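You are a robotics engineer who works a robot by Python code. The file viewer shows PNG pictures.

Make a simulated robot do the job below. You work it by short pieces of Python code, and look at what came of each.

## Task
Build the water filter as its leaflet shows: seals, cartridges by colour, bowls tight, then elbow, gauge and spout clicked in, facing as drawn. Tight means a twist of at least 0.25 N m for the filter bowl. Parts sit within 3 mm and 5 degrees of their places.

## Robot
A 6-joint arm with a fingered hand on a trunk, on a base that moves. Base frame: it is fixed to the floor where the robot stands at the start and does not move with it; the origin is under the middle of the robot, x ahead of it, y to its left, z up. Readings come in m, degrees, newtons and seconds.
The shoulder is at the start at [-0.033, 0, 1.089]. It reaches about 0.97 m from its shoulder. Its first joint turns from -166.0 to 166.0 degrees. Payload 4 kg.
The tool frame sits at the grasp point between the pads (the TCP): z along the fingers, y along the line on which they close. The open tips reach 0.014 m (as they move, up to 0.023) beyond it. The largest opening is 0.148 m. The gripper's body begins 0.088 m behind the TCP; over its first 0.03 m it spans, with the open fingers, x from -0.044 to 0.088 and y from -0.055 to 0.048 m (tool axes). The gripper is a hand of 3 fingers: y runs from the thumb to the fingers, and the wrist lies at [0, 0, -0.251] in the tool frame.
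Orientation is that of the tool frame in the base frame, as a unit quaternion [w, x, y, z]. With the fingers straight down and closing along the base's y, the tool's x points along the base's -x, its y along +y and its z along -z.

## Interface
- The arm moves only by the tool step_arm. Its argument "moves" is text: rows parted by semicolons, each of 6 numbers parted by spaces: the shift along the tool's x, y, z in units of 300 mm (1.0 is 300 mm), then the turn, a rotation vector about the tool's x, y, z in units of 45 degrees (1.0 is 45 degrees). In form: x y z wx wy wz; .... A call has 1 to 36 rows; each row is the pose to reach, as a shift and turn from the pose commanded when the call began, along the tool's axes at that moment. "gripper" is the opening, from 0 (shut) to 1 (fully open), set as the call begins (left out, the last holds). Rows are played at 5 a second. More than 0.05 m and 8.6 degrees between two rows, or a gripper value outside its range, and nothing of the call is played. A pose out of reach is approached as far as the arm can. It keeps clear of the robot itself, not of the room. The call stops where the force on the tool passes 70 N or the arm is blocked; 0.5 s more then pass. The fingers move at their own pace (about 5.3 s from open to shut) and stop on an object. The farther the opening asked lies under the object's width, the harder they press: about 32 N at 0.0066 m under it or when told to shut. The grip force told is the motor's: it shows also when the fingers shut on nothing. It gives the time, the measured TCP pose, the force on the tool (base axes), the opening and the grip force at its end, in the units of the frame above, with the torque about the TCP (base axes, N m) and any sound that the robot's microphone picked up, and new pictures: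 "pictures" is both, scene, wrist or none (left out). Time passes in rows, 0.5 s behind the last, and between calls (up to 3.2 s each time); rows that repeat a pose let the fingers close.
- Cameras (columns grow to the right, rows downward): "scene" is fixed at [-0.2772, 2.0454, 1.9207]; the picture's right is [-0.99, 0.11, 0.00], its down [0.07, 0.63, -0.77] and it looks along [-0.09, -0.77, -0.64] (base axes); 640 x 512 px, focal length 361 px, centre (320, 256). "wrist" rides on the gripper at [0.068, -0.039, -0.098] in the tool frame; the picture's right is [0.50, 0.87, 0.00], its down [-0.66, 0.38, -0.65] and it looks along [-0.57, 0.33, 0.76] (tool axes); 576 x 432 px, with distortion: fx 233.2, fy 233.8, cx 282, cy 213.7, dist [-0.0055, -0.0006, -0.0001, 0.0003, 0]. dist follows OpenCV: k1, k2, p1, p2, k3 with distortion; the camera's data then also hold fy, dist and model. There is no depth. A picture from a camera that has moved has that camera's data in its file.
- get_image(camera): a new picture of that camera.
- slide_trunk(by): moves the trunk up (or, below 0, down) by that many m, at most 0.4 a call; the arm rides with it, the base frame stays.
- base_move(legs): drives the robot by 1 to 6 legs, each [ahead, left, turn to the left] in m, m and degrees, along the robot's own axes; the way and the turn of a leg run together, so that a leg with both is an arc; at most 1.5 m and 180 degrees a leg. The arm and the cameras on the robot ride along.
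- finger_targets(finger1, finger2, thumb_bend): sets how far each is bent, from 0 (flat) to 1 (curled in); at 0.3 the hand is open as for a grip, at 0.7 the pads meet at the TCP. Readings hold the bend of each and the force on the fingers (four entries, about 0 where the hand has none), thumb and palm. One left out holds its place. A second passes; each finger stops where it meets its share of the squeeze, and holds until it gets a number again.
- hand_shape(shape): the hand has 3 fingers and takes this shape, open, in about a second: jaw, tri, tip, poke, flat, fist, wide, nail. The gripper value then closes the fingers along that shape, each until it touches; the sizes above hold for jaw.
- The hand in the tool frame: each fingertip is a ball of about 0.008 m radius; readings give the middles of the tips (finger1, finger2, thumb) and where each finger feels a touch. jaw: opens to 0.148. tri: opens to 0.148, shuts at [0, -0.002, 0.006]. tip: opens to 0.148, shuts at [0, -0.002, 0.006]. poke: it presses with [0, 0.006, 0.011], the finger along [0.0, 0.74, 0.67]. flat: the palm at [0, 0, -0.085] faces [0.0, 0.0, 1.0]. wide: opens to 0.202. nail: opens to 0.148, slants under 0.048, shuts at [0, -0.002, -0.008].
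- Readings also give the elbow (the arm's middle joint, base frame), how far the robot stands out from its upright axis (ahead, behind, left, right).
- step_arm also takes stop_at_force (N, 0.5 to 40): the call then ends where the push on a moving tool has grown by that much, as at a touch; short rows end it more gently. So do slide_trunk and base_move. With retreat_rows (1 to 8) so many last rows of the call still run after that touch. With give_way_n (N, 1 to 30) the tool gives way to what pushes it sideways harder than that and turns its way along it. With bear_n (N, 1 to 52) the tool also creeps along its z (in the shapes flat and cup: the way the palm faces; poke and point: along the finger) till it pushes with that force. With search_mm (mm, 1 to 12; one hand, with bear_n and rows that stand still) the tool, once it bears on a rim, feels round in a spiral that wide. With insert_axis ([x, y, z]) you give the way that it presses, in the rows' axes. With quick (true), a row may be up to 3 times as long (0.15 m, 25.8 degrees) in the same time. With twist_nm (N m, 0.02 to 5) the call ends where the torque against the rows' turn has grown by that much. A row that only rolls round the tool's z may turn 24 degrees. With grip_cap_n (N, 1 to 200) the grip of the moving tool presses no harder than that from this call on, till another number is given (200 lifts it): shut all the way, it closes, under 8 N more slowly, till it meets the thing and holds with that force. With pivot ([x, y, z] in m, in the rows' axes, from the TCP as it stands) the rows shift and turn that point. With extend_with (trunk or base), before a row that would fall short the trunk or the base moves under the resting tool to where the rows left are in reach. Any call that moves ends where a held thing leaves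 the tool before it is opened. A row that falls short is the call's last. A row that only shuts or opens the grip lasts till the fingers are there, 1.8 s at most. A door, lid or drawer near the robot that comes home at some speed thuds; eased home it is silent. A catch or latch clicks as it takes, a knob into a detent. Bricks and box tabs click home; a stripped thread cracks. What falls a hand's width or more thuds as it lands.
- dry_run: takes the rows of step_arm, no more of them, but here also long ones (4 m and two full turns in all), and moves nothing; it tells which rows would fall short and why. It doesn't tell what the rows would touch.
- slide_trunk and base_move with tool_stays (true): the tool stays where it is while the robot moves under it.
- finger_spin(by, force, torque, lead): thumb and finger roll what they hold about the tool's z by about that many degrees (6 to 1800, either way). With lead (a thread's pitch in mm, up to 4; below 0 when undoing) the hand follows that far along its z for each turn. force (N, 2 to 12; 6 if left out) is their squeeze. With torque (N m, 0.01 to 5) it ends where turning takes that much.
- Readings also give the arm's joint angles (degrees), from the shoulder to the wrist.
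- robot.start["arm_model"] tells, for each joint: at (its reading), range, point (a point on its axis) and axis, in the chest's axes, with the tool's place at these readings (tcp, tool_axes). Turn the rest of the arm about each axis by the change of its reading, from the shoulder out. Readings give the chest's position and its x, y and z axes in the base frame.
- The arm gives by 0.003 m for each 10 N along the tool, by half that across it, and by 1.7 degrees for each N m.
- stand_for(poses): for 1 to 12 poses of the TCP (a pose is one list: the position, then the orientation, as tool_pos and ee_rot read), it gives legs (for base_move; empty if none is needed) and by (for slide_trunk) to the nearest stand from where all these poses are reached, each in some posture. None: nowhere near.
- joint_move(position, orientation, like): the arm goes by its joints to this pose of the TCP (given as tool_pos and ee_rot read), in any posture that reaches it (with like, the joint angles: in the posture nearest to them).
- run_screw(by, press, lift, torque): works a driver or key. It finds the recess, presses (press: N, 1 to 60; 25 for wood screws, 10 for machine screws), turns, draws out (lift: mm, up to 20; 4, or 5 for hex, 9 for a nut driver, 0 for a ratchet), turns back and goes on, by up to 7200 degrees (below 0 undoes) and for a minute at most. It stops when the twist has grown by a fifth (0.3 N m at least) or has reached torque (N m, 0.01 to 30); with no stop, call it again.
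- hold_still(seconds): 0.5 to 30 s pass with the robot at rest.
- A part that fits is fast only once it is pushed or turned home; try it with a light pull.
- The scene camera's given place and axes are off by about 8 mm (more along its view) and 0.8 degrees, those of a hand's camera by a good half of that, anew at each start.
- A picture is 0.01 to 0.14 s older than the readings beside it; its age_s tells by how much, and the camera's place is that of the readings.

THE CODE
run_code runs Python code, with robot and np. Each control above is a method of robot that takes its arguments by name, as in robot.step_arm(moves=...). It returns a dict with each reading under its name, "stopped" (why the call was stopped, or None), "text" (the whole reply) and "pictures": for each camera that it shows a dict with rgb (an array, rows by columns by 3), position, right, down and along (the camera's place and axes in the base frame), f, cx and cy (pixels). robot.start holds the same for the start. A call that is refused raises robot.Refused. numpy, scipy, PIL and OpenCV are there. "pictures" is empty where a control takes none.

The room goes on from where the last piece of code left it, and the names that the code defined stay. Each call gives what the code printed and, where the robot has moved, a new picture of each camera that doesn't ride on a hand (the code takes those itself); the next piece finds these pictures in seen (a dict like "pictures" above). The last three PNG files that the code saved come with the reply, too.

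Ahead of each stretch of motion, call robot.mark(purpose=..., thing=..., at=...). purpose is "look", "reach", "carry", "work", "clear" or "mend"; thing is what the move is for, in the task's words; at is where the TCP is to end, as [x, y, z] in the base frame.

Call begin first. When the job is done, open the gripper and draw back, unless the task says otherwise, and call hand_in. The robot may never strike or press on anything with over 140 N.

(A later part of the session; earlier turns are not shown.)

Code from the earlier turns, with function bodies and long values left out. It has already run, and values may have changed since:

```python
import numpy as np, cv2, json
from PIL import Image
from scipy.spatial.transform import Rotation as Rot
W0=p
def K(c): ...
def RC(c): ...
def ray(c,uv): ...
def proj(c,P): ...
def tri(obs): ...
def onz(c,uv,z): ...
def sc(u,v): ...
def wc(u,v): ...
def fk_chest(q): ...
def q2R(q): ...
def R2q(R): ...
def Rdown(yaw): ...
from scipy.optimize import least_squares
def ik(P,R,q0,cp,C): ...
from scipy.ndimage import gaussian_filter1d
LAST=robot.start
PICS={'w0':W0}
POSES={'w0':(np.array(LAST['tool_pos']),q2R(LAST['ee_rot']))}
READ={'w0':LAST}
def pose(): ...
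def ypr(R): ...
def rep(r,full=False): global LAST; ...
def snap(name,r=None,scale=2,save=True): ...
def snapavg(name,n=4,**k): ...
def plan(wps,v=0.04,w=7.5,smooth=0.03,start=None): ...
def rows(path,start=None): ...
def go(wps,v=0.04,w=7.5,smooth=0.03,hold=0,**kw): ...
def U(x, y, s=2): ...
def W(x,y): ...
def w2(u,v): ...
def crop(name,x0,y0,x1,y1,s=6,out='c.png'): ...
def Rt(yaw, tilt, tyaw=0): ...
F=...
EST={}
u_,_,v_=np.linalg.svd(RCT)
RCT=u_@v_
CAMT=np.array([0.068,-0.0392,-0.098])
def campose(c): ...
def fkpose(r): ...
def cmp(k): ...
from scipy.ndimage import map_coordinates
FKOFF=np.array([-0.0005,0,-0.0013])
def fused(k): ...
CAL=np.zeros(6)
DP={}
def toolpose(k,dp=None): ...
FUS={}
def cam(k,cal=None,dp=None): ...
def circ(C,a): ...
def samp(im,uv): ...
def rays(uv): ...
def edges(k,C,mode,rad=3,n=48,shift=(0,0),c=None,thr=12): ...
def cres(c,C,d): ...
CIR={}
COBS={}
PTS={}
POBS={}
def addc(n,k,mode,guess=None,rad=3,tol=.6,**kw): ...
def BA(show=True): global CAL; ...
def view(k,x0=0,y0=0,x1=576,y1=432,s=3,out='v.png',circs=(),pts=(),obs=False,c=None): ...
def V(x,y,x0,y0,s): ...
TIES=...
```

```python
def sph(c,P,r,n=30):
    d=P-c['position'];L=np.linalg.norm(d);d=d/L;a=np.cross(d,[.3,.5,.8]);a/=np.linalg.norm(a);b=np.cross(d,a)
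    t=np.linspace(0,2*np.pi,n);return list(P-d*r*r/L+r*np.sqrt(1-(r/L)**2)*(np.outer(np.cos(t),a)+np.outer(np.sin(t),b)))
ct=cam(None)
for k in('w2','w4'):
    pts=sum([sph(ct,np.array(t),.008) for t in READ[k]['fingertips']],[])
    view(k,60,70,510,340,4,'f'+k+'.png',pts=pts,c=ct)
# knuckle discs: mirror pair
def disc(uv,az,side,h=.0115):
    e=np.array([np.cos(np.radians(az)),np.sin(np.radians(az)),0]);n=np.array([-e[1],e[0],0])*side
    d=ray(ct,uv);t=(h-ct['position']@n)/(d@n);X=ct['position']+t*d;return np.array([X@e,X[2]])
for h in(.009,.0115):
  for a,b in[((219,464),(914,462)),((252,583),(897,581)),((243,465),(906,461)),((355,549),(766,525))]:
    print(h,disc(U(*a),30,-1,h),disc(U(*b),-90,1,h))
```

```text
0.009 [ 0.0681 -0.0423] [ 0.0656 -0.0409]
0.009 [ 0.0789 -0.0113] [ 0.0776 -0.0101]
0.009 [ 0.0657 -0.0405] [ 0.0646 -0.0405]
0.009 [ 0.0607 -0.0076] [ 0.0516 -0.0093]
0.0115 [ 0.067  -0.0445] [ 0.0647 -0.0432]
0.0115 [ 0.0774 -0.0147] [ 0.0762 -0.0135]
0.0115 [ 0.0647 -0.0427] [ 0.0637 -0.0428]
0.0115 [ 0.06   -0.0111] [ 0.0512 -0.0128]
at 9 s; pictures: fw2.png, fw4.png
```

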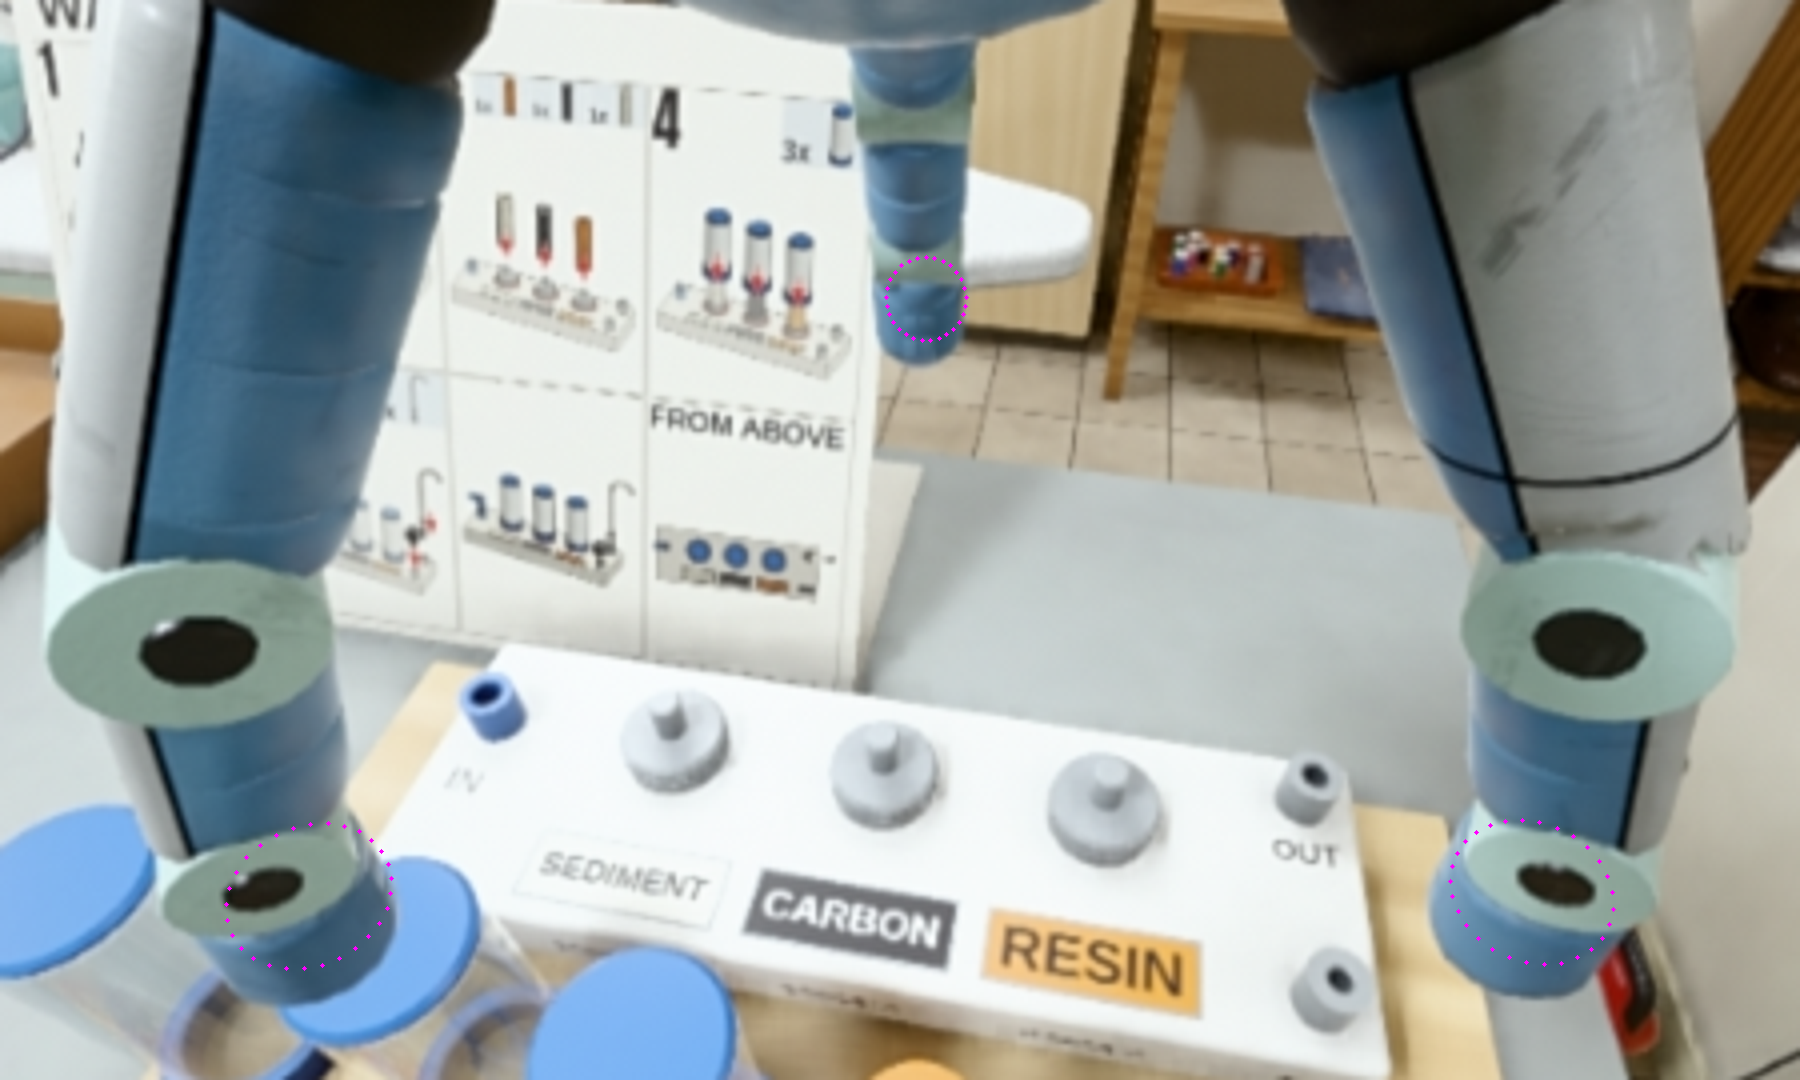

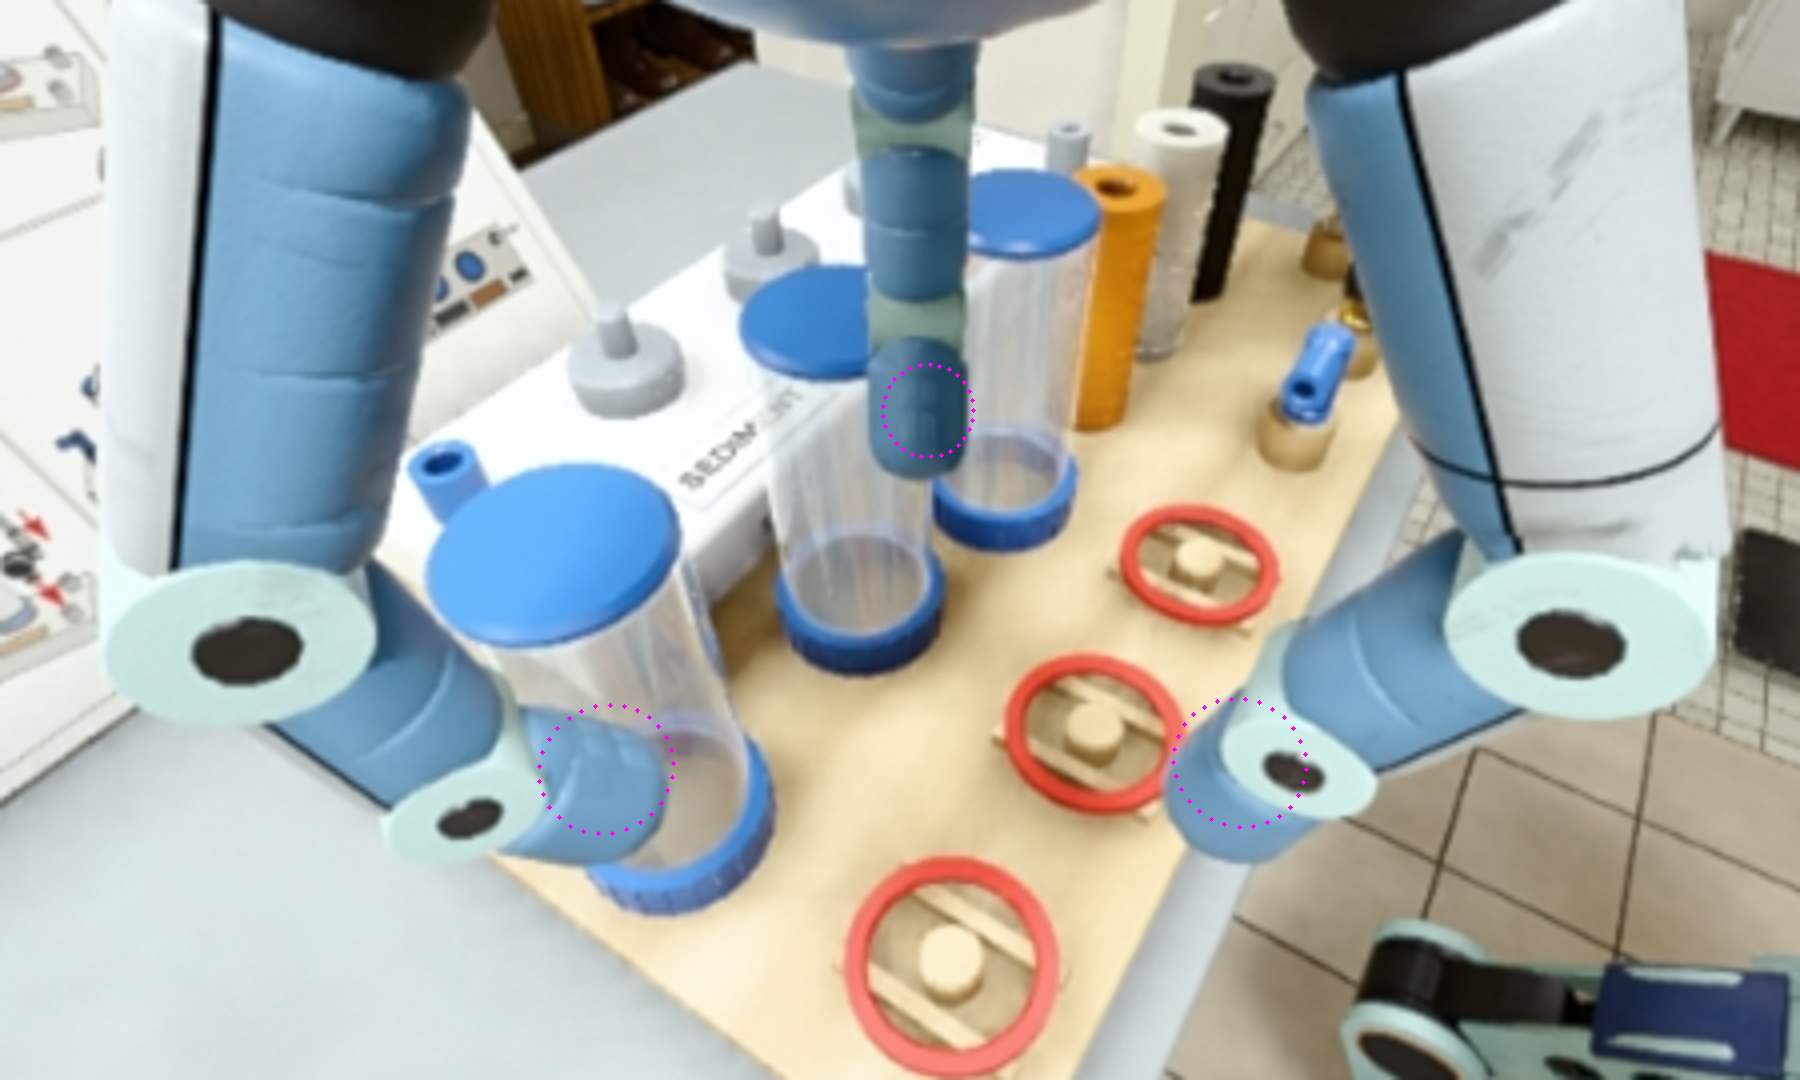

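```python
def patch(k,P,e1,e2,res,n,blur=0):
    g=(np.arange(2*n+1)-n)*res;X=P+g[None,:,None]*e1+g[:,None,None]*e2
    uv=proj(cam(k),X.reshape(-1,3)).reshape(2*n+1,2*n+1,2).astype(np.float32)
    if uv.min()<0 or uv[...,0].max()>575 or uv[...,1].max()>431: return None
    im=cv2.remap(PICS[k]['rgb'].astype(np.float32),uv[...,0],uv[...,1],cv2.INTER_CUBIC)
    return cv2.GaussianBlur(im,(0,0),blur/res) if blur else im
PAT={}
def match(n,k,srch=.008,thr=.85):
    ref,e1,e2,h=PAT[n];res=.0004;nn=np.cross(e1,e2);c=cam(ref);d=ray(c,POBS[n,ref])
    P=c['position']+d*((PTS[n]-c['position'])@nn)/(d@nn)
    if (P-cam(k)['position'])@cam(k)['along']<.03: return 0
    m=int(srch/res);a=patch(ref,P,e1,e2,res,int(h/res),.0007);b=patch(k,P,e1,e2,res,int(h/res)+m,.0007)
    if a is None or b is None: return 0
    r=cv2.matchTemplate(b,a,cv2.TM_CCOEFF_NORMED);j,i=np.unravel_index(r.argmax(),r.shape)
    if r.max()>thr and 0<i<2*m and 0<j<2*m:
        di=.5*(r[j,i-1]-r[j,i+1])/(r[j,i-1]-2*r[j,i]+r[j,i+1]);dj=.5*(r[j-1,i]-r[j+1,i])/(r[j-1,i]-2*r[j,i]+r[j+1,i])
        POBS[n,k]=proj(cam(k),P+(i+di-m)*res*e1+(j+dj-m)*res*e2)[0]
    return round(float(r.max()),2)
L=[tri([(cam('w3'),U(*a,3)),(cam('w2'),U(*b))])[0] for a,b in [((1142,557),(453,200)),((1256,1056),(488,418)),((1045,680),(412,262)),((985,982),(392,385))]]
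L=np.array(L);L0=L.mean(0);nL=np.linalg.svd(L-L0)[2][2];e1=np.cross(nL,[0,0,1]);e1/=np.linalg.norm(e1);e2=np.cross(nL,e1);print(L,nL)
for i,uv in enumerate([(1142,557),(1205,1060),(1310,1075),(1000,690),(985,1010),(1065,1050),(1185,880),(1000,550),(795,1065),(700,1030),(790,880),(900,1020),(1045,700)]):
    n='L%d'%i;c=cam('w3');POBS[n,'w3']=np.array(U(*uv,3));d=ray(c,POBS[n,'w3']);PTS[n]=c['position']+d*((L0-c['position'])@nL)/(d@nL);PAT[n]=('w3',e1,e2,.016)
    print(n,[match(n,k,.012,.8) for k in('w1','w2','w4')])
ex,ey,ez=np.eye(3)
for i,uv in enumerate([(200,335),(280,345),(360,360),(470,378),(565,400),(665,415),(765,432),(865,450),(970,468),(1132,317),(80,225)]):
    n='H%d'%i;POBS[n,'w2']=np.array(V(*uv,160,220,5));PTS[n]=onz(cam('w2'),POBS[n,'w2'],.863);PAT[n]=('w2',ex,ey,.013)
    print(n,[match(n,k,.008,.8) for k in('w1','w4')])
for n in list(PTS):
    if sum(m==n for m,k in POBS)<2 and n[0]=='L': del PTS[n],POBS[n,'w3']
TIES.append((['H%d'%i for i in range(11)],2))
TIPOBS=[(np.array(READ[k]['fingertips'][i]),V(*uv,60,70,4)) for k,i,uv in[('w2',1,(919,318)),('w2',0,(305,918)),('w2',2,(1522,912)),('w4',1,(917,427)),('w4',0,(592,790)),('w4',2,(1238,790))]]
BA()
o=least_squares(lambda x:np.concatenate([proj(cam(None,np.r_[x,CAL[3:]]),P)[0]-uv for P,uv in TIPOBS]),CAL[:3],x_scale=1e-3);print('from tips',o.x*1e3,o.fun.round(1))
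```

```text
[[0.9145 0.1064 1.041 ]
 [0.8203 0.0716 0.8762]
 [0.8905 0.1461 0.9946]
 [0.8338 0.1703 0.8935]] [-0.8699  0.0355  0.492 ]
L0 [0.21, 0.99, 0]
L1 [0.95, 0.97, 0.35]
L2 [0.95, 0.97, 0.87]
L3 [0.92, 0.96, 0]
L4 [0.87, 0.96, 0.31]
L5 [0.89, 0.96, -0.0]
L6 [0.8, 0.89, 0.1]
L7 [0.45, 0.99, 0]
L8 [0.88, 0.95, 0.99]
L9 [0.89, 0.36, 0]
L10 [0.81, 0.11, 0]
L11 [0.93, 0.98, 0.62]
L12 [0.89, 0.92, 0]
H0 [0.38, 0.94]
H1 [0.94, 0.85]
H2 [0.87, 0.63]
H3 [0.94, 0.37]
H4 [0.92, 0.13]
H5 [0.95, 0.19]
H6 [0.93, 0.41]
H7 [0.67, 0.11]
H8 [0.61, -0.01]
H9 [0.8, 0.43]
H10 [0.81, 0.02]
cost 70.29054677196798 CAL [ 5.3594 -4.1669 -7.3514] [ 0.2895 -0.1326  0.1726] sd [1.2337 0.7736 2.61  ] [0.0825 0.0897 0.0891]
w0 [-0.2 -0.2 -0.1] [-0.01  0.01 -0.  ]
w1 [-0.2  0.2 -0.2] [ 0.02  0.06 -0.  ]
w2 [ 1.  -0.1 -0.5] [-0.11 -0.03 -0.1 ]
w3 [-0.3 -0.  -0.1] [ 0.    0.01 -0.01]
w4 [-0.1  0.1  1.4] [-0.01 -0.07  0.12]
orange [ 0.5714 -0.0531  0.93    0.0066] [0.6 0.7 3.1 0.1]
seal1 [0.4937 0.02   0.8408 0.0253] [0.7 0.8 3.2 0.1]
seal2 [0.4978 0.1052 0.8408 0.0254] [0.7 0.9 3.2 0.1]
seal3 [0.5016 0.1905 0.8408 0.0254] [0.7 1.  3.2 0.1]
sockBar [ 0.6456 -0.1844  0.8884  0.0038] [0.7 0.7 3.1 0.1]
sockIn [0.7181 0.1491 0.8884 0.0057] [0.7 0.8 3.1 0.1]
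sockOut [ 0.7257 -0.1879  0.8884  0.0046] [0.7 0.7 3.1 0.1]
white [ 0.5688 -0.113   0.93    0.0065] [0.7 0.7 3.1 0.1]
H0 [0.6571 0.096  0.8682] [0.8 1.  3.2] [0.7, 0.7]
H1 [0.6588 0.0736 0.8682] [1.  1.1 3.2] [1.2, 0.6, 1.9]
H10 [0.6888 0.1515 0.8682] [1.  1.1 3.2] [0.1, 0.1]
H2 [0.6564 0.0465 0.8682] [0.8 0.9 3.2] [0.1, 0.1]
H3 [0.6554 0.0124 0.8682] [0.8 0.9 3.2] [0.1, 0.2]
H4 [ 0.6526 -0.0169  0.8682] [0.8 0.8 3.2] [0.1, 0.3]
H5 [ 0.6522 -0.0467  0.8682] [0.8 0.8 3.2] [0.1, 0.3]
H6 [ 0.6512 -0.076   0.8682] [0.8 0.8 3.2] [0.1, 0.2]
H7 [ 0.6498 -0.1049  0.8682] [0.9 0.8 3.2] [0.0]
H8 [ 0.6486 -0.1346  0.8682] [0.9 0.8 3.2] [0.0]
H9 [ 0.7028 -0.1869  0.8682] [0.9 0.8 3.2] [0.1, 0.1]
L0 [0.914  0.1054 1.0467] [1.6 0.7 2.9] [0.0, 0.1]
L1 [0.8171 0.0898 0.8806] [1.1 0.7 3.3] [0.0, 0.1, 0.1]
L10 [0.8512 0.2476 0.928 ] [1.8 1.  3.2] [0.0, 0.0]
L11 [0.8248 0.2025 0.8856] [1.3 0.9 3.2] [0.0, 0.1, 0.1]
L12 [0.885  0.146  0.9937] [1.4 0.8 3. ] [0.1, 0.2, 0.0]
L2 [0.8145 0.0527 0.8781] [1.  0.7 3.2] [0.3, 0.1, 0.2, 0.6]
L3 [0.8876 0.1641 0.9968] [1.4 0.8 2.9] [0.1, 0.0, 0.1]
L4 [0.8263 0.1702 0.8908] [1.3 0.8 3.2] [0.0, 0.1, 0.1]
L5 [0.8191 0.1405 0.8804] [1.2 0.8 3.2] [0.0, 0.1, 0.1]
L6 [0.8491 0.0941 0.9359] [1.2 0.7 3.1] [0.1, 0.2, 0.1]
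L7 [0.9173 0.1639 1.0483] [1.8 0.8 2.9] [0.0, 0.0]
L8 [0.8167 0.2423 0.8693] [1.2 0.9 3.2] [0.1, 0.1, 0.3, 0.2]
L9 [0.8235 0.2807 0.8774] [1.8 1.3 3.4] [0.0, 0.0]
from tips [ 2.0752 -3.6166 -2.3063] [-0.3  1.3  0.8 -0.7  0.1 -0.8 -1.2  0.  -1.7 -0.5  1.7  1.3]
at 9 s; pictures: none, as the robot has not moved
```

```python
for q in [('H1','w4'),('H0','w4')]: POBS.pop(q,None)
from scipy.sparse import lil_matrix
def BA(show=(),tipw=1.5):
    global CAL
    ks=sorted({k for n,k in COBS}|{k for n,k in POBS});cs=sorted({n for n,k in COBS});ps=sorted({n for n,k in POBS})
    x0=np.r_[CAL,np.concatenate([DP.get(k,np.zeros(6)) for k in ks]),np.concatenate([CIR[n] for n in cs]),np.concatenate([PTS[n] for n in ps])]
    D={q:rays(v) for q,v in COBS.items()};pk=list(POBS);DQ=rays([POBS[q] for q in pk])[:,:2]
    ik_=np.array([ks.index(k) for n,k in pk]);ip=np.array([ps.index(n) for n,k in pk])
    TP=np.array([p for p,u in TIPOBS]);TD=rays([u for p,u in TIPOBS])[:,:2]
    def un(x):
        i=6;dp={k:x[i+6*j:i+6*j+6] for j,k in enumerate(ks)};i+=6*len(ks)
        ci={n:x[i+4*j:i+4*j+4] for j,n in enumerate(cs)};i+=4*len(cs)
        return x[:6],dp,ci,{n:x[i+3*j:i+3*j+3] for j,n in enumerate(ps)}
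    cache={}
    def cc(k,cal,d):
        key=(k,cal.tobytes(),d.tobytes())
        if key not in cache:
            c=cam(k,cal,d);c['R']=np.array([c['right'],c['down'],c['along']]).T;c['key']=key;cache[key]=c
        return cache[key]
    def f(x):
        cal,dp,ci,pt=un(x);cm={k:cc(k,cal,dp[k]) for k in ks}
        r=[cal/np.r_[[.004]*3,[.008]*3]]+[dp[k]/np.r_[[.0006]*3,[.0012]*3] for k in ks]
        for (n,k),d in D.items():
            key=(n,cm[k]['key'],ci[n].tobytes())
            if key not in cache: cache[key]=cres(cm[k],ci[n],d)/(.25*np.sqrt(max(len(d)/6,1)))
            r.append(cache[key])
        Q=np.einsum('ni,nij->nj',x[-3*len(ps):].reshape(-1,3)[ip]-np.array([cm[k]['position'] for k in ks])[ik_],np.array([cm[k]['R'] for k in ks])[ik_])
        r.append(((Q[:,:2]/Q[:,2:]-DQ)*233.5/.4).ravel())
        c=cc(None,cal,np.zeros(6));Q=(TP-c['position'])@c['R'];r.append(((Q[:,:2]/Q[:,2:]-TD)*233.5/tipw).ravel())
        for n in cs: r.append((ci[n]-CIR[n])/.02)
        for g,j in TIES:
            v=np.array([(ci[n] if n in ci else pt[n])[j] for n in g if n in ci or n in pt])
            if len(v)>1: r.append((v-v.mean())/.0001)
        return np.concatenate(r)
    o=least_squares(f,x0,x_scale=1e-3,loss='soft_l1',f_scale=2,max_nfev=12)
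    CAL,dp,ci,pt=un(o.x);DP.update(dp);CIR.update(ci);PTS.update(pt)
    sd=un(np.sqrt(np.diag(np.linalg.pinv(o.jac.T@o.jac))))
    print('cost',round(o.cost,1),'CAL',CAL[:3]*1e3,np.degrees(CAL[3:]),'sd',sd[0][:3]*1e3,np.degrees(sd[0][3:]))
    for k in ks:
        if k in show or show=='all': print(k,(dp[k][:3]*1e3).round(1),np.degrees(dp[k][3:]).round(2))
    for n in cs:
        if n in show or show=='all': print(n,CIR[n],(sd[2][n]*1e3).round(1))
    for n in ps:
        if n in show: print(n,PTS[n],(sd[3][n]*1e3).round(1),[round(float(np.linalg.norm(proj(cam(k),PTS[n])[0]-v)),1) for (m,k),v in POBS.items() if m==n])
BA('all')
print('board',tri([(cam(k),uv) for k,uv in F['boardFR']]),tri([(cam('w0'),w2(820,1088)),(cam('w1'),U(517,667))]))
def best():
    a=[(np.array(LAST['tool_pos']),q2R(LAST['ee_rot'])),fkpose(LAST)]
    return (a[0][0]+2*(a[1][0]+FKOFF))/3,Rot.from_matrix([x[1] for x in a]).mean().as_matrix()
CMD=toolpose('w4',np.zeros(6))
def go(wps,v=0.04,w=7.5,smooth=0.03,hold=0,**kw):
    global CMD
    path=plan(wps,v,w,smooth,start=CMD);path+=[path[-1]]*hold
    return play(path,**kw)
def play(path,**kw):
    global CMD
    while path:
        r=robot.step_arm(moves=rows(path[:36],CMD),**kw);rep(r)
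        if r['stopped'] or 'bear_n' in kw or 'give_way_n' in kw: CMD=best();break
        CMD=path[:36][-1];path=path[36:]
    b=best();print('  best',b[0],'best-cmd',((b[0]-CMD[0])*1e3).round(1),np.degrees(Rot.from_matrix(b[1]@CMD[1].T).as_rotvec()).round(2))
    return r
G=CIR['seal3'][:3]+[0,0,0.006]
robot.mark(purpose='reach',thing='seal',at=list(G))
go([(G,Rdown(-91))],v=.03,gripper=.47);snapavg('w5');cmp('w5');print(LAST['fingertips'])
```

```text
cost 63.9 CAL [ 2.8543 -4.0113 -3.4849] [ 0.2966 -0.0836  0.2045] sd [0.4723 0.4647 0.6824] [0.0909 0.0813 0.088 ]
w0 [ 0.  -0.3  0. ] [-0.01 -0.01 -0.02]
w1 [-0.1  0.2 -0.1] [ 0.02  0.05 -0.01]
w2 [ 0.3 -0.3 -0.2] [-0.12 -0.05 -0.08]
w3 [-2.1 -0.2 -0.9] [ 0.    0.06 -0.03]
w4 [1.1 0.7 2. ] [ 0.   -0.12  0.26]
orange [ 0.573  -0.0539  0.9275  0.0066] [0.6 0.5 0.9 0.1]
seal1 [0.4957 0.0193 0.8384 0.0253] [0.7 0.7 0.9 0.1]
seal2 [0.4996 0.1041 0.8385 0.0253] [0.7 0.6 0.9 0.1]
seal3 [0.5032 0.1891 0.8385 0.0253] [0.8 0.7 0.9 0.1]
sockBar [ 0.6471 -0.1847  0.8858  0.0038] [0.6 0.6 0.9 0.1]
sockIn [0.7194 0.148  0.8859 0.0057] [0.8 0.6 0.9 0.1]
sockOut [ 0.7269 -0.1881  0.8858  0.0046] [0.7 0.6 0.9 0.1]
white [ 0.5705 -0.1136  0.9275  0.0065] [0.6 0.5 0.9 0.1]
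board (array([ 0.7547, -0.2657,  0.8253]), [0.17, 0.22, 0.11]) (array([ 0.4478, -0.2522,  0.8194]), [0.08, 0.1])
t 10.5 stop None pos [0.5037 0.1886 0.8462] ypr [-90.97   0.08  -0.08] F [-0.6, -0.2, 8.3] M [-0.12, -0.18, -0.05] w 0.0685 gf 0.0 ff [2.7, 5.8, 0.1, 0.0, 0.0, 0.0]
  extra {'touch': [[0.0369, 0.0231, 0.0154], [-0.037, 0.0207, 0.0152], None], "joints allow a turn about the tool's z of": [130.0, -210.0]}
  best [0.5035 0.189  0.8467] best-cmd [ 0.2 -0.1  2.2] [0.19 0.01 0.04]
w5 read [0.5037 0.1886 0.8462] [-90.97   0.08  -0.08]
w5 cam [0.5021 0.1896 0.8456] [-91.11   0.33  -0.11]
w5 fk [0.5038 0.1892 0.8482] [-90.96   0.3    0.05]
[[0.037, 0.0216, 0.0056], [-0.0374, 0.0213, 0.0059], [-0.0006, -0.0432, 0.0061]]
at 11 s; pictures: scene, w5.png
```

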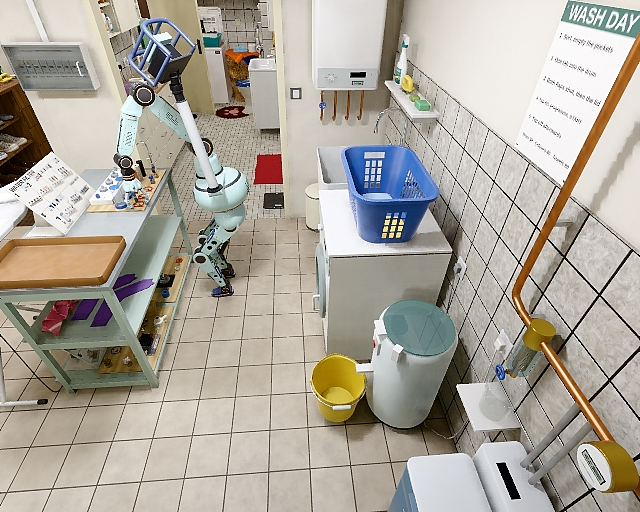

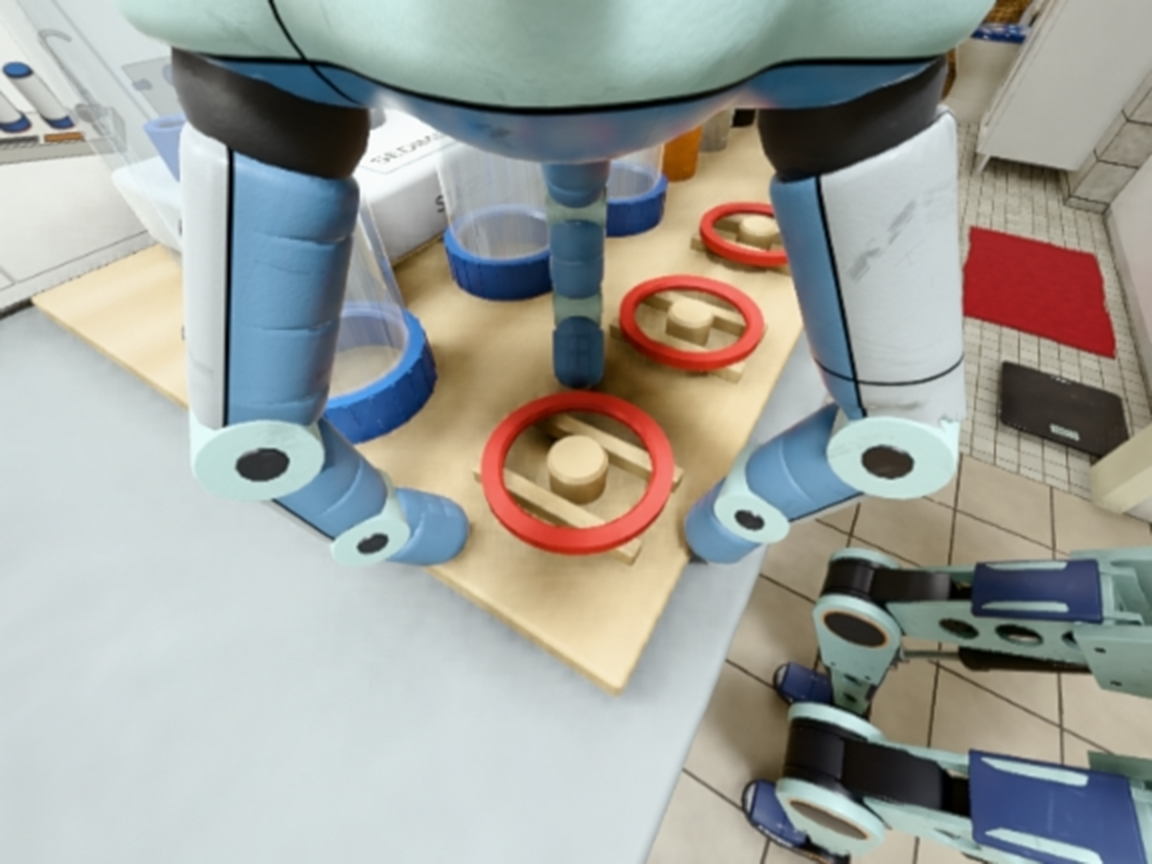

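```python
addc('seal3','w5','red',rad=10);addc('seal2','w5','red',rad=8)
BA(('w4','w5','seal3','seal2','seal1'))
def intool(k,X):
    P,R=toolpose(k);return R.T@(np.array(X[:3])-P)
print(intool('w5',CIR['seal3']))
print('board NL',tri([(cam('w5'),U(619,690)),(cam('w4'),V(792,1490,150,80,5))]))
view('w5',200,130,400,310,7,'v.png',obs=True)
```

```text
seal3 w5 42 [0.5039 0.1891 0.8385 0.0252] rms 0.33 med 10.9
seal2 w5 40 [0.5003 0.1059 0.8385 0.025 ] rms 0.27 med 7.7
cost 77.1 CAL [ 3.0353 -3.9221 -3.4235] [ 0.2567 -0.1745  0.1719] sd [0.444  0.4681 0.6571] [0.0821 0.0772 0.0809]
w4 [1.7 0.6 1.4] [ 0.02 -0.23  0.26]
w5 [-0.4  0.2  0.6] [-0.03  0.03 -0.01]
seal1 [0.4963 0.0189 0.8379 0.0253] [0.6 0.6 0.8 0.1]
seal2 [0.5003 0.104  0.8379 0.0253] [0.5 0.5 0.8 0.1]
seal3 [0.5039 0.1887 0.838  0.0253] [0.6 0.5 0.8 0.1]
[-0.0007  0.0011  0.009 ]
board NL (array([0.4664, 0.2356, 0.8307]), [0.17, 0.09])
at 11 s; pictures: v.png
```

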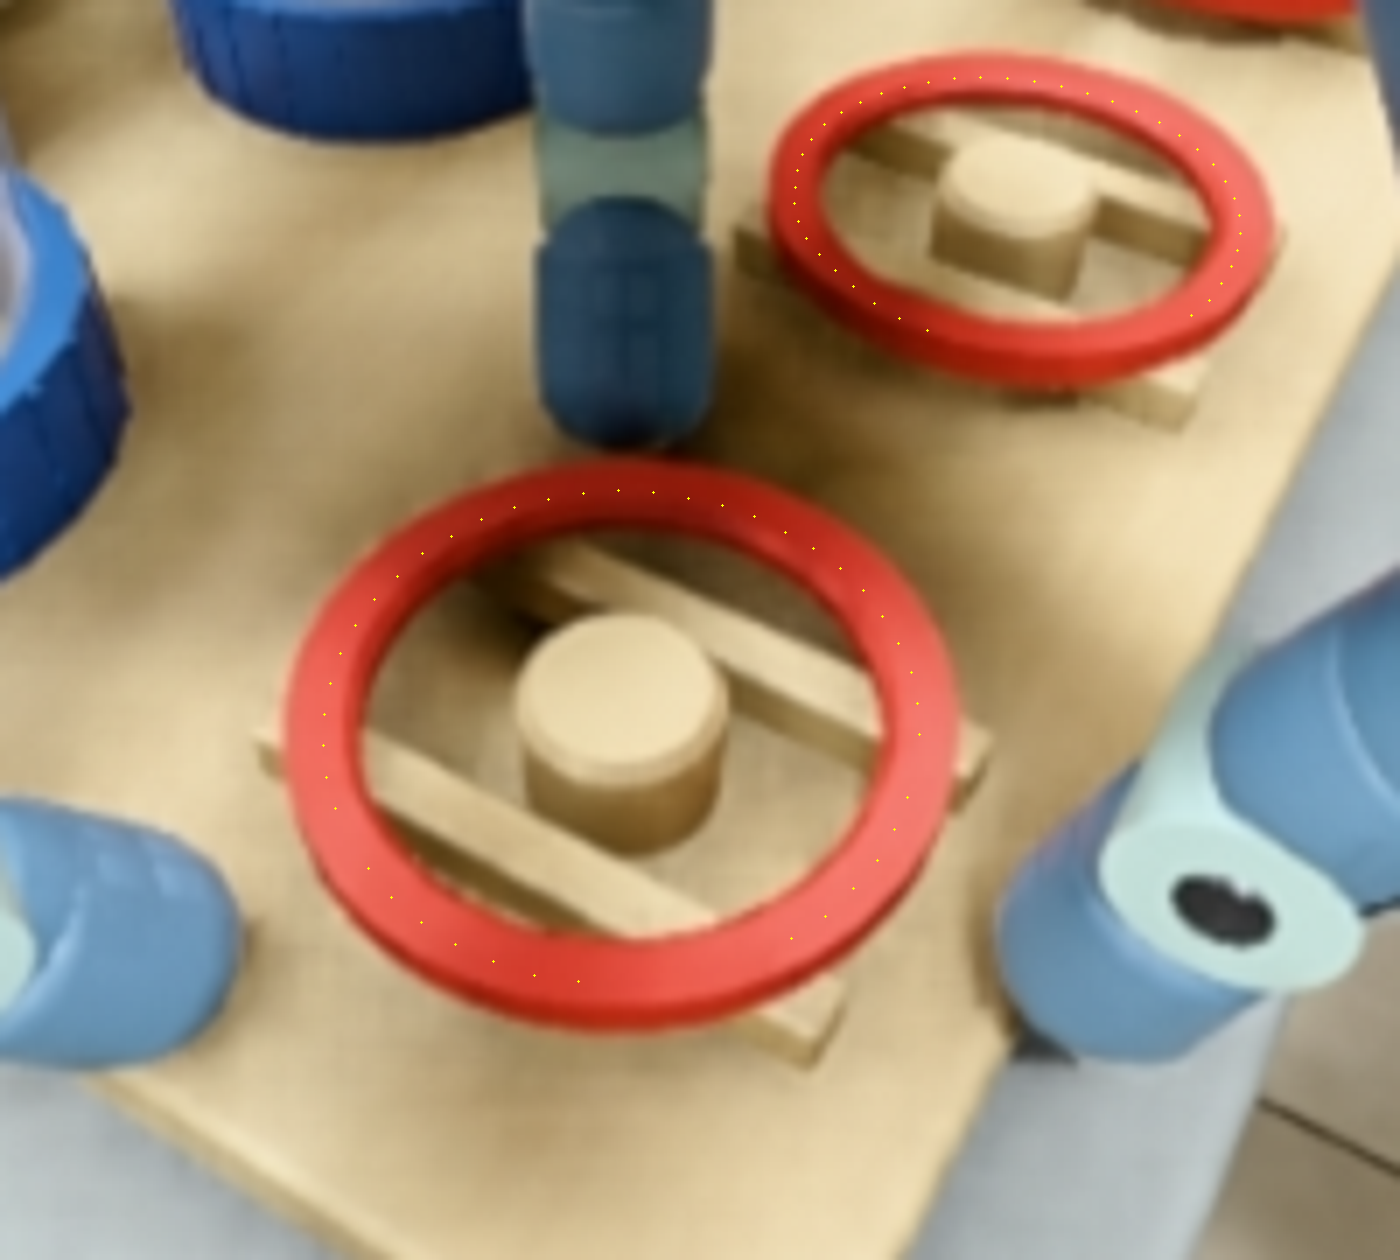

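```python
r=play([(CMD[0]+[0.0005,0,0.0019],CMD[1])]*4,gripper=0.3,grip_cap_n=8);print(r['fingertips']);snapavg('w6');
```

```text
t 11.4 stop None pos [0.5035 0.1886 0.846 ] ypr [-91.13   0.24   0.08] F [-0.1, 0.2, 0.0] M [0.0, 0.0, -0.01] w 0.053 gf 7.9 ff [5.8, 6.3, 0.0, 0.0, 5.7, 0.0]
  extra {'mean force': [0.4, -0.03, 1.5], 'touch': [[0.024, 0.0146, 0.0049], [-0.0267, 0.0141, 0.0058], [0.0021, -0.0268, 0.0056]], "joints allow a turn about the tool's z of": [130.0, -210.0]}
  best [0.5028 0.1884 0.846 ] best-cmd [-0.9 -0.7 -0.3] [ 0.2  -0.05 -0.1 ]
[[0.0291, 0.017, 0.0048], [-0.0308, 0.0167, 0.0054], [0.0003, -0.0318, 0.0051]]
at 11 s; pictures: scene, w6.png
```

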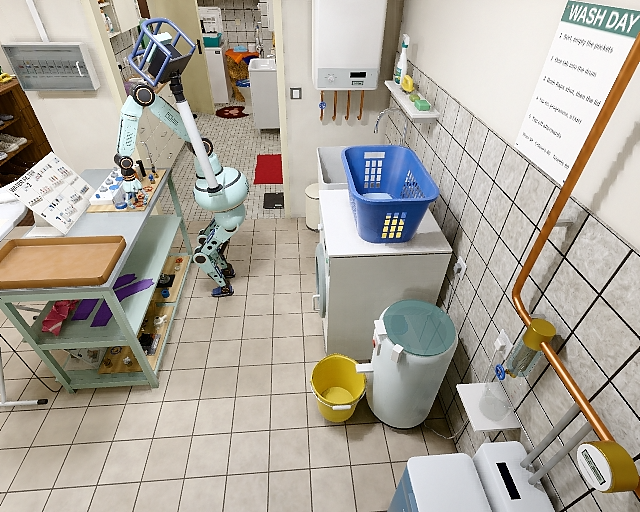

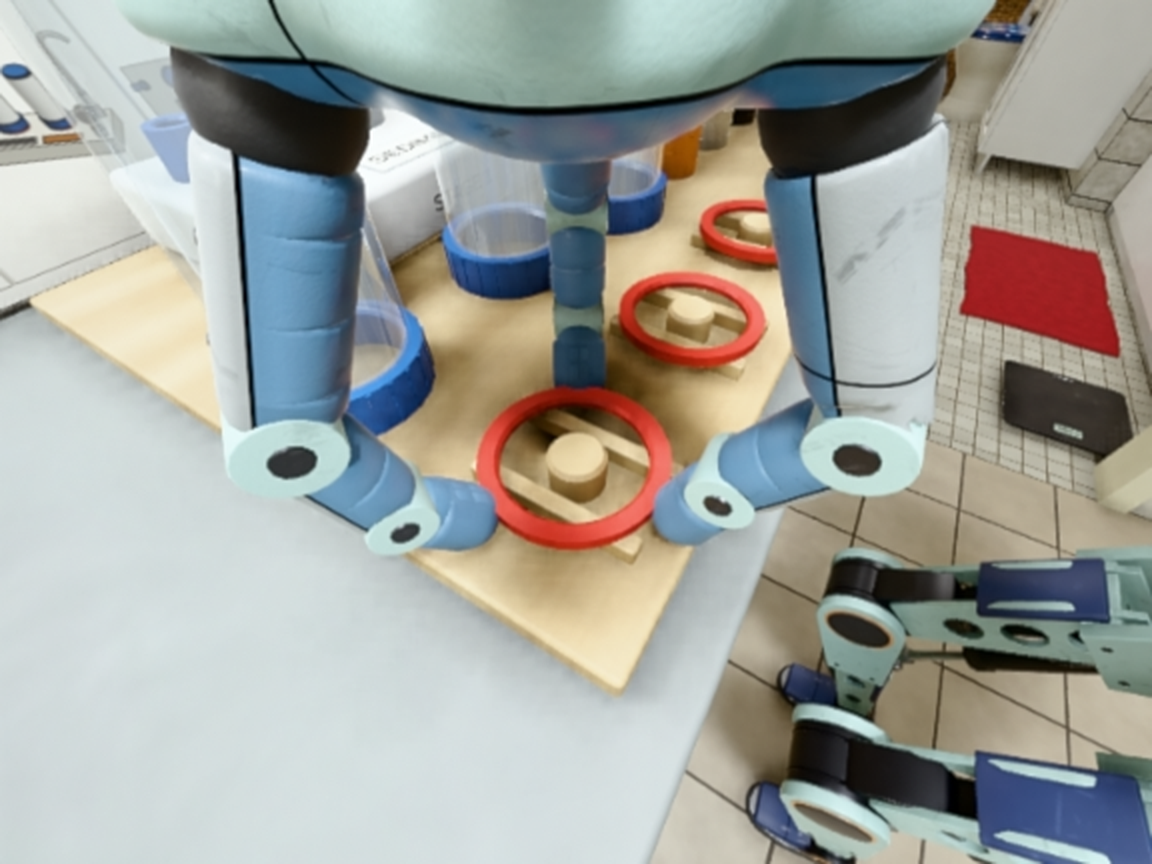

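```python
F['postL']=[('w1',V(360,499,140,50,5)),('w2',V(331,131,160,220,5)),('w4',V(314,338,150,80,5))]
F['postM']=[('w1',V(496,555,140,50,5)),('w2',V(601,172,160,220,5)),('w4',V(505,215,150,80,5))]
F['postR']=[('w1',V(653,620,140,50,5)),('w2',V(888,215,160,220,5))]
for n in('postL','postM','postR'):
    PTS[n],e=tri([(cam(k),uv) for k,uv in F[n]]);print(n,PTS[n],e)
    for k,uv in F[n]: POBS[n,k]=np.array(uv)
TIES.append((['postL','postM','postR'],2))
T=PTS['postL'];P=CMD[0]
robot.mark(purpose='carry',thing='seal',at=[T[0],T[1],0.882])
go([([P[0],P[1],0.995],None),([T[0],T[1],0.995],None),([T[0],T[1],0.915],None)],v=.035,smooth=.03);snapavg('w7',scale=3);
```

```text
postL [0.717  0.0662 0.8968] [0.86, 0.89, 0.98]
postM [ 0.7129 -0.0207  0.8974] [0.62, 0.73, 0.55]
postR [ 0.7119 -0.1078  0.8942] [0.16, 0.22]
t 14.8 stop None pos [0.7177 0.0636 0.9144] ypr [-91.13   0.16  -0.  ] F [-0.3, 0.0, -0.3] M [0.0, 0.03, -0.01] w 0.0528 gf 7.7 ff [6.0, 6.5, 0.0, 0.0, 6.0, 0.1]
  extra {'touch': [[0.0244, 0.0145, 0.0051], [-0.0259, 0.0137, 0.0047], [0.0011, -0.0268, 0.0046]], "joints allow a turn about the tool's z of": [160.0, -180.0]}
  best [0.7175 0.063  0.914 ] best-cmd [ 0.5 -3.2 -1. ] [ 0.18  0.04 -0.11]
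at 15 s; pictures: scene, w7.png
```

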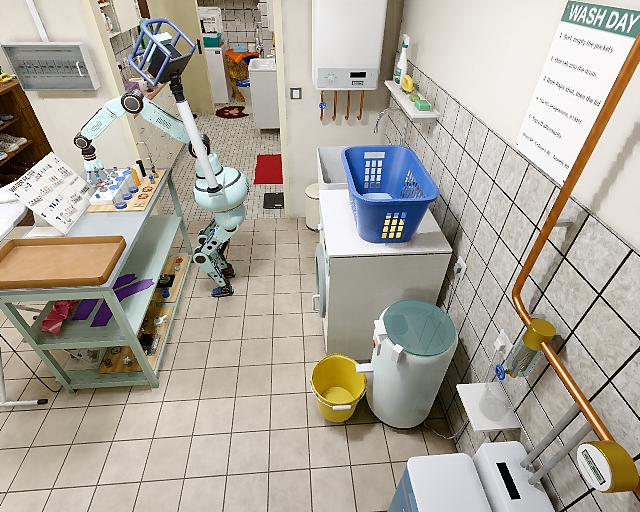

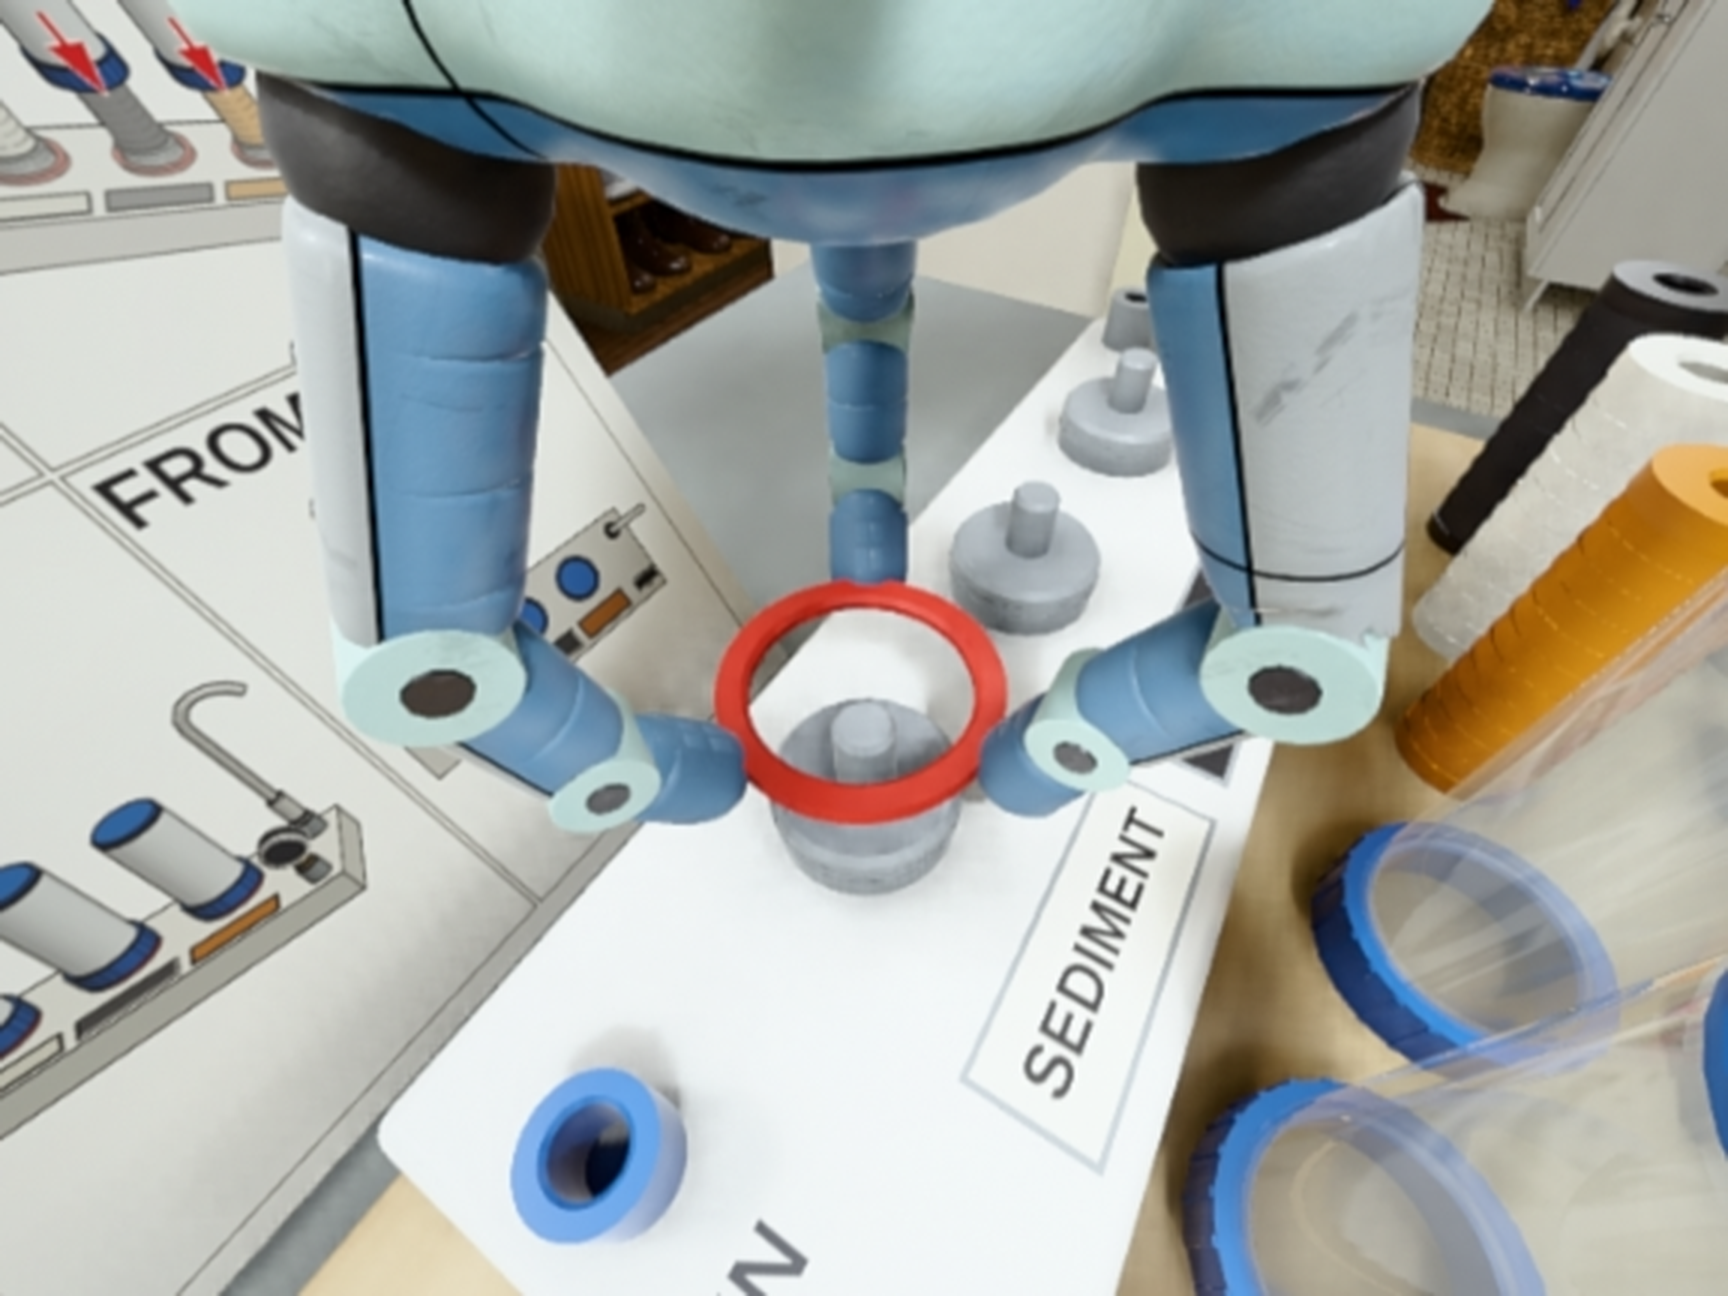

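```python
cmp('w7')
print([match(n,'w7',.005) for n in('H0','H1','H2')])
addc('sockIn','w7','dark',U(584,1148,3),rad=3)
for n,uv in[('postL',(863,726)),('postM',(1037,497)),('postR',(1137,358))]: POBS[n,'w7']=np.array(U(*uv,3))
BA(('w7','postL','postM','postR','sockIn','H1'))
def held(k,C,mode='red',rad=10,fixr=True,**kw):
    c=cam(None);C=np.array(C,float)
    for it in range(3):
        e=edges(k,C,mode,rad,c=c,**kw);d=rays(e[:,:2])
        idx=[0,1,2] if fixr else [0,1,3]
        def f(x):
            D=C.copy();D[idx]=x;return cres(c,D,d)
        o=least_squares(f,C[idx],loss='cauchy',f_scale=.4,x_scale=1e-3);C[idx]=o.x
    print('held',C,len(e),np.median(np.abs(o.fun)).round(2));return C
H=held('w7',[0,0,.008,.0253]);print(intool('w7',PTS['postL']))
cs=[]
for n in('postL','postM','postR'):
    x,y,z=PTS[n];cs+=[[x,y,z,.006],[x,y,.881,.020],[x,y,.8665,.020]]
view('w7',220,100,400,310,7,'v.png',circs=cs)
```

```text
w7 read [0.7177 0.0636 0.9144] [-91.13   0.16  -0.  ]
w7 cam [0.7179 0.0642 0.9132] [-91.01   0.22  -0.07]
w7 fk [0.7179 0.0627 0.9151] [-91.09   0.21  -0.08]
[0.92, 0.92, 0.93]
sockIn w7 31 [0.7204 0.1462 0.8856 0.0061] rms 0.12 med 35.1
cost 100.4 CAL [ 3.0224 -4.0513 -3.4125] [ 0.2887 -0.1605  0.2059] sd [0.4294 0.4618 0.6505] [0.074  0.0751 0.0791]
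w7 [-0.1  1.1 -0.7] [0.04 0.   0.01]
sockIn [0.7199 0.1473 0.8856 0.0061] [0.5 0.5 0.8 0.1]
H1 [0.6593 0.07   0.8662] [0.5 0.5 0.8] [0.0, 0.2, 0.0]
postL [0.7173 0.0668 0.8976] [0.6 0.5 0.8] [1.3, 0.4, 0.7, 0.3]
postM [ 0.7128 -0.0207  0.8977] [0.6 0.6 0.8] [0.8, 0.4, 0.4, 0.2]
postR [ 0.7096 -0.1088  0.8976] [0.6 0.8 0.8] [0.7, 0.8, 0.6]
held [0.0001 0.0016 0.0062 0.0253] 48 0.27
[ 0.0024 -0.0003  0.0155]
at 15 s; pictures: v.png
```

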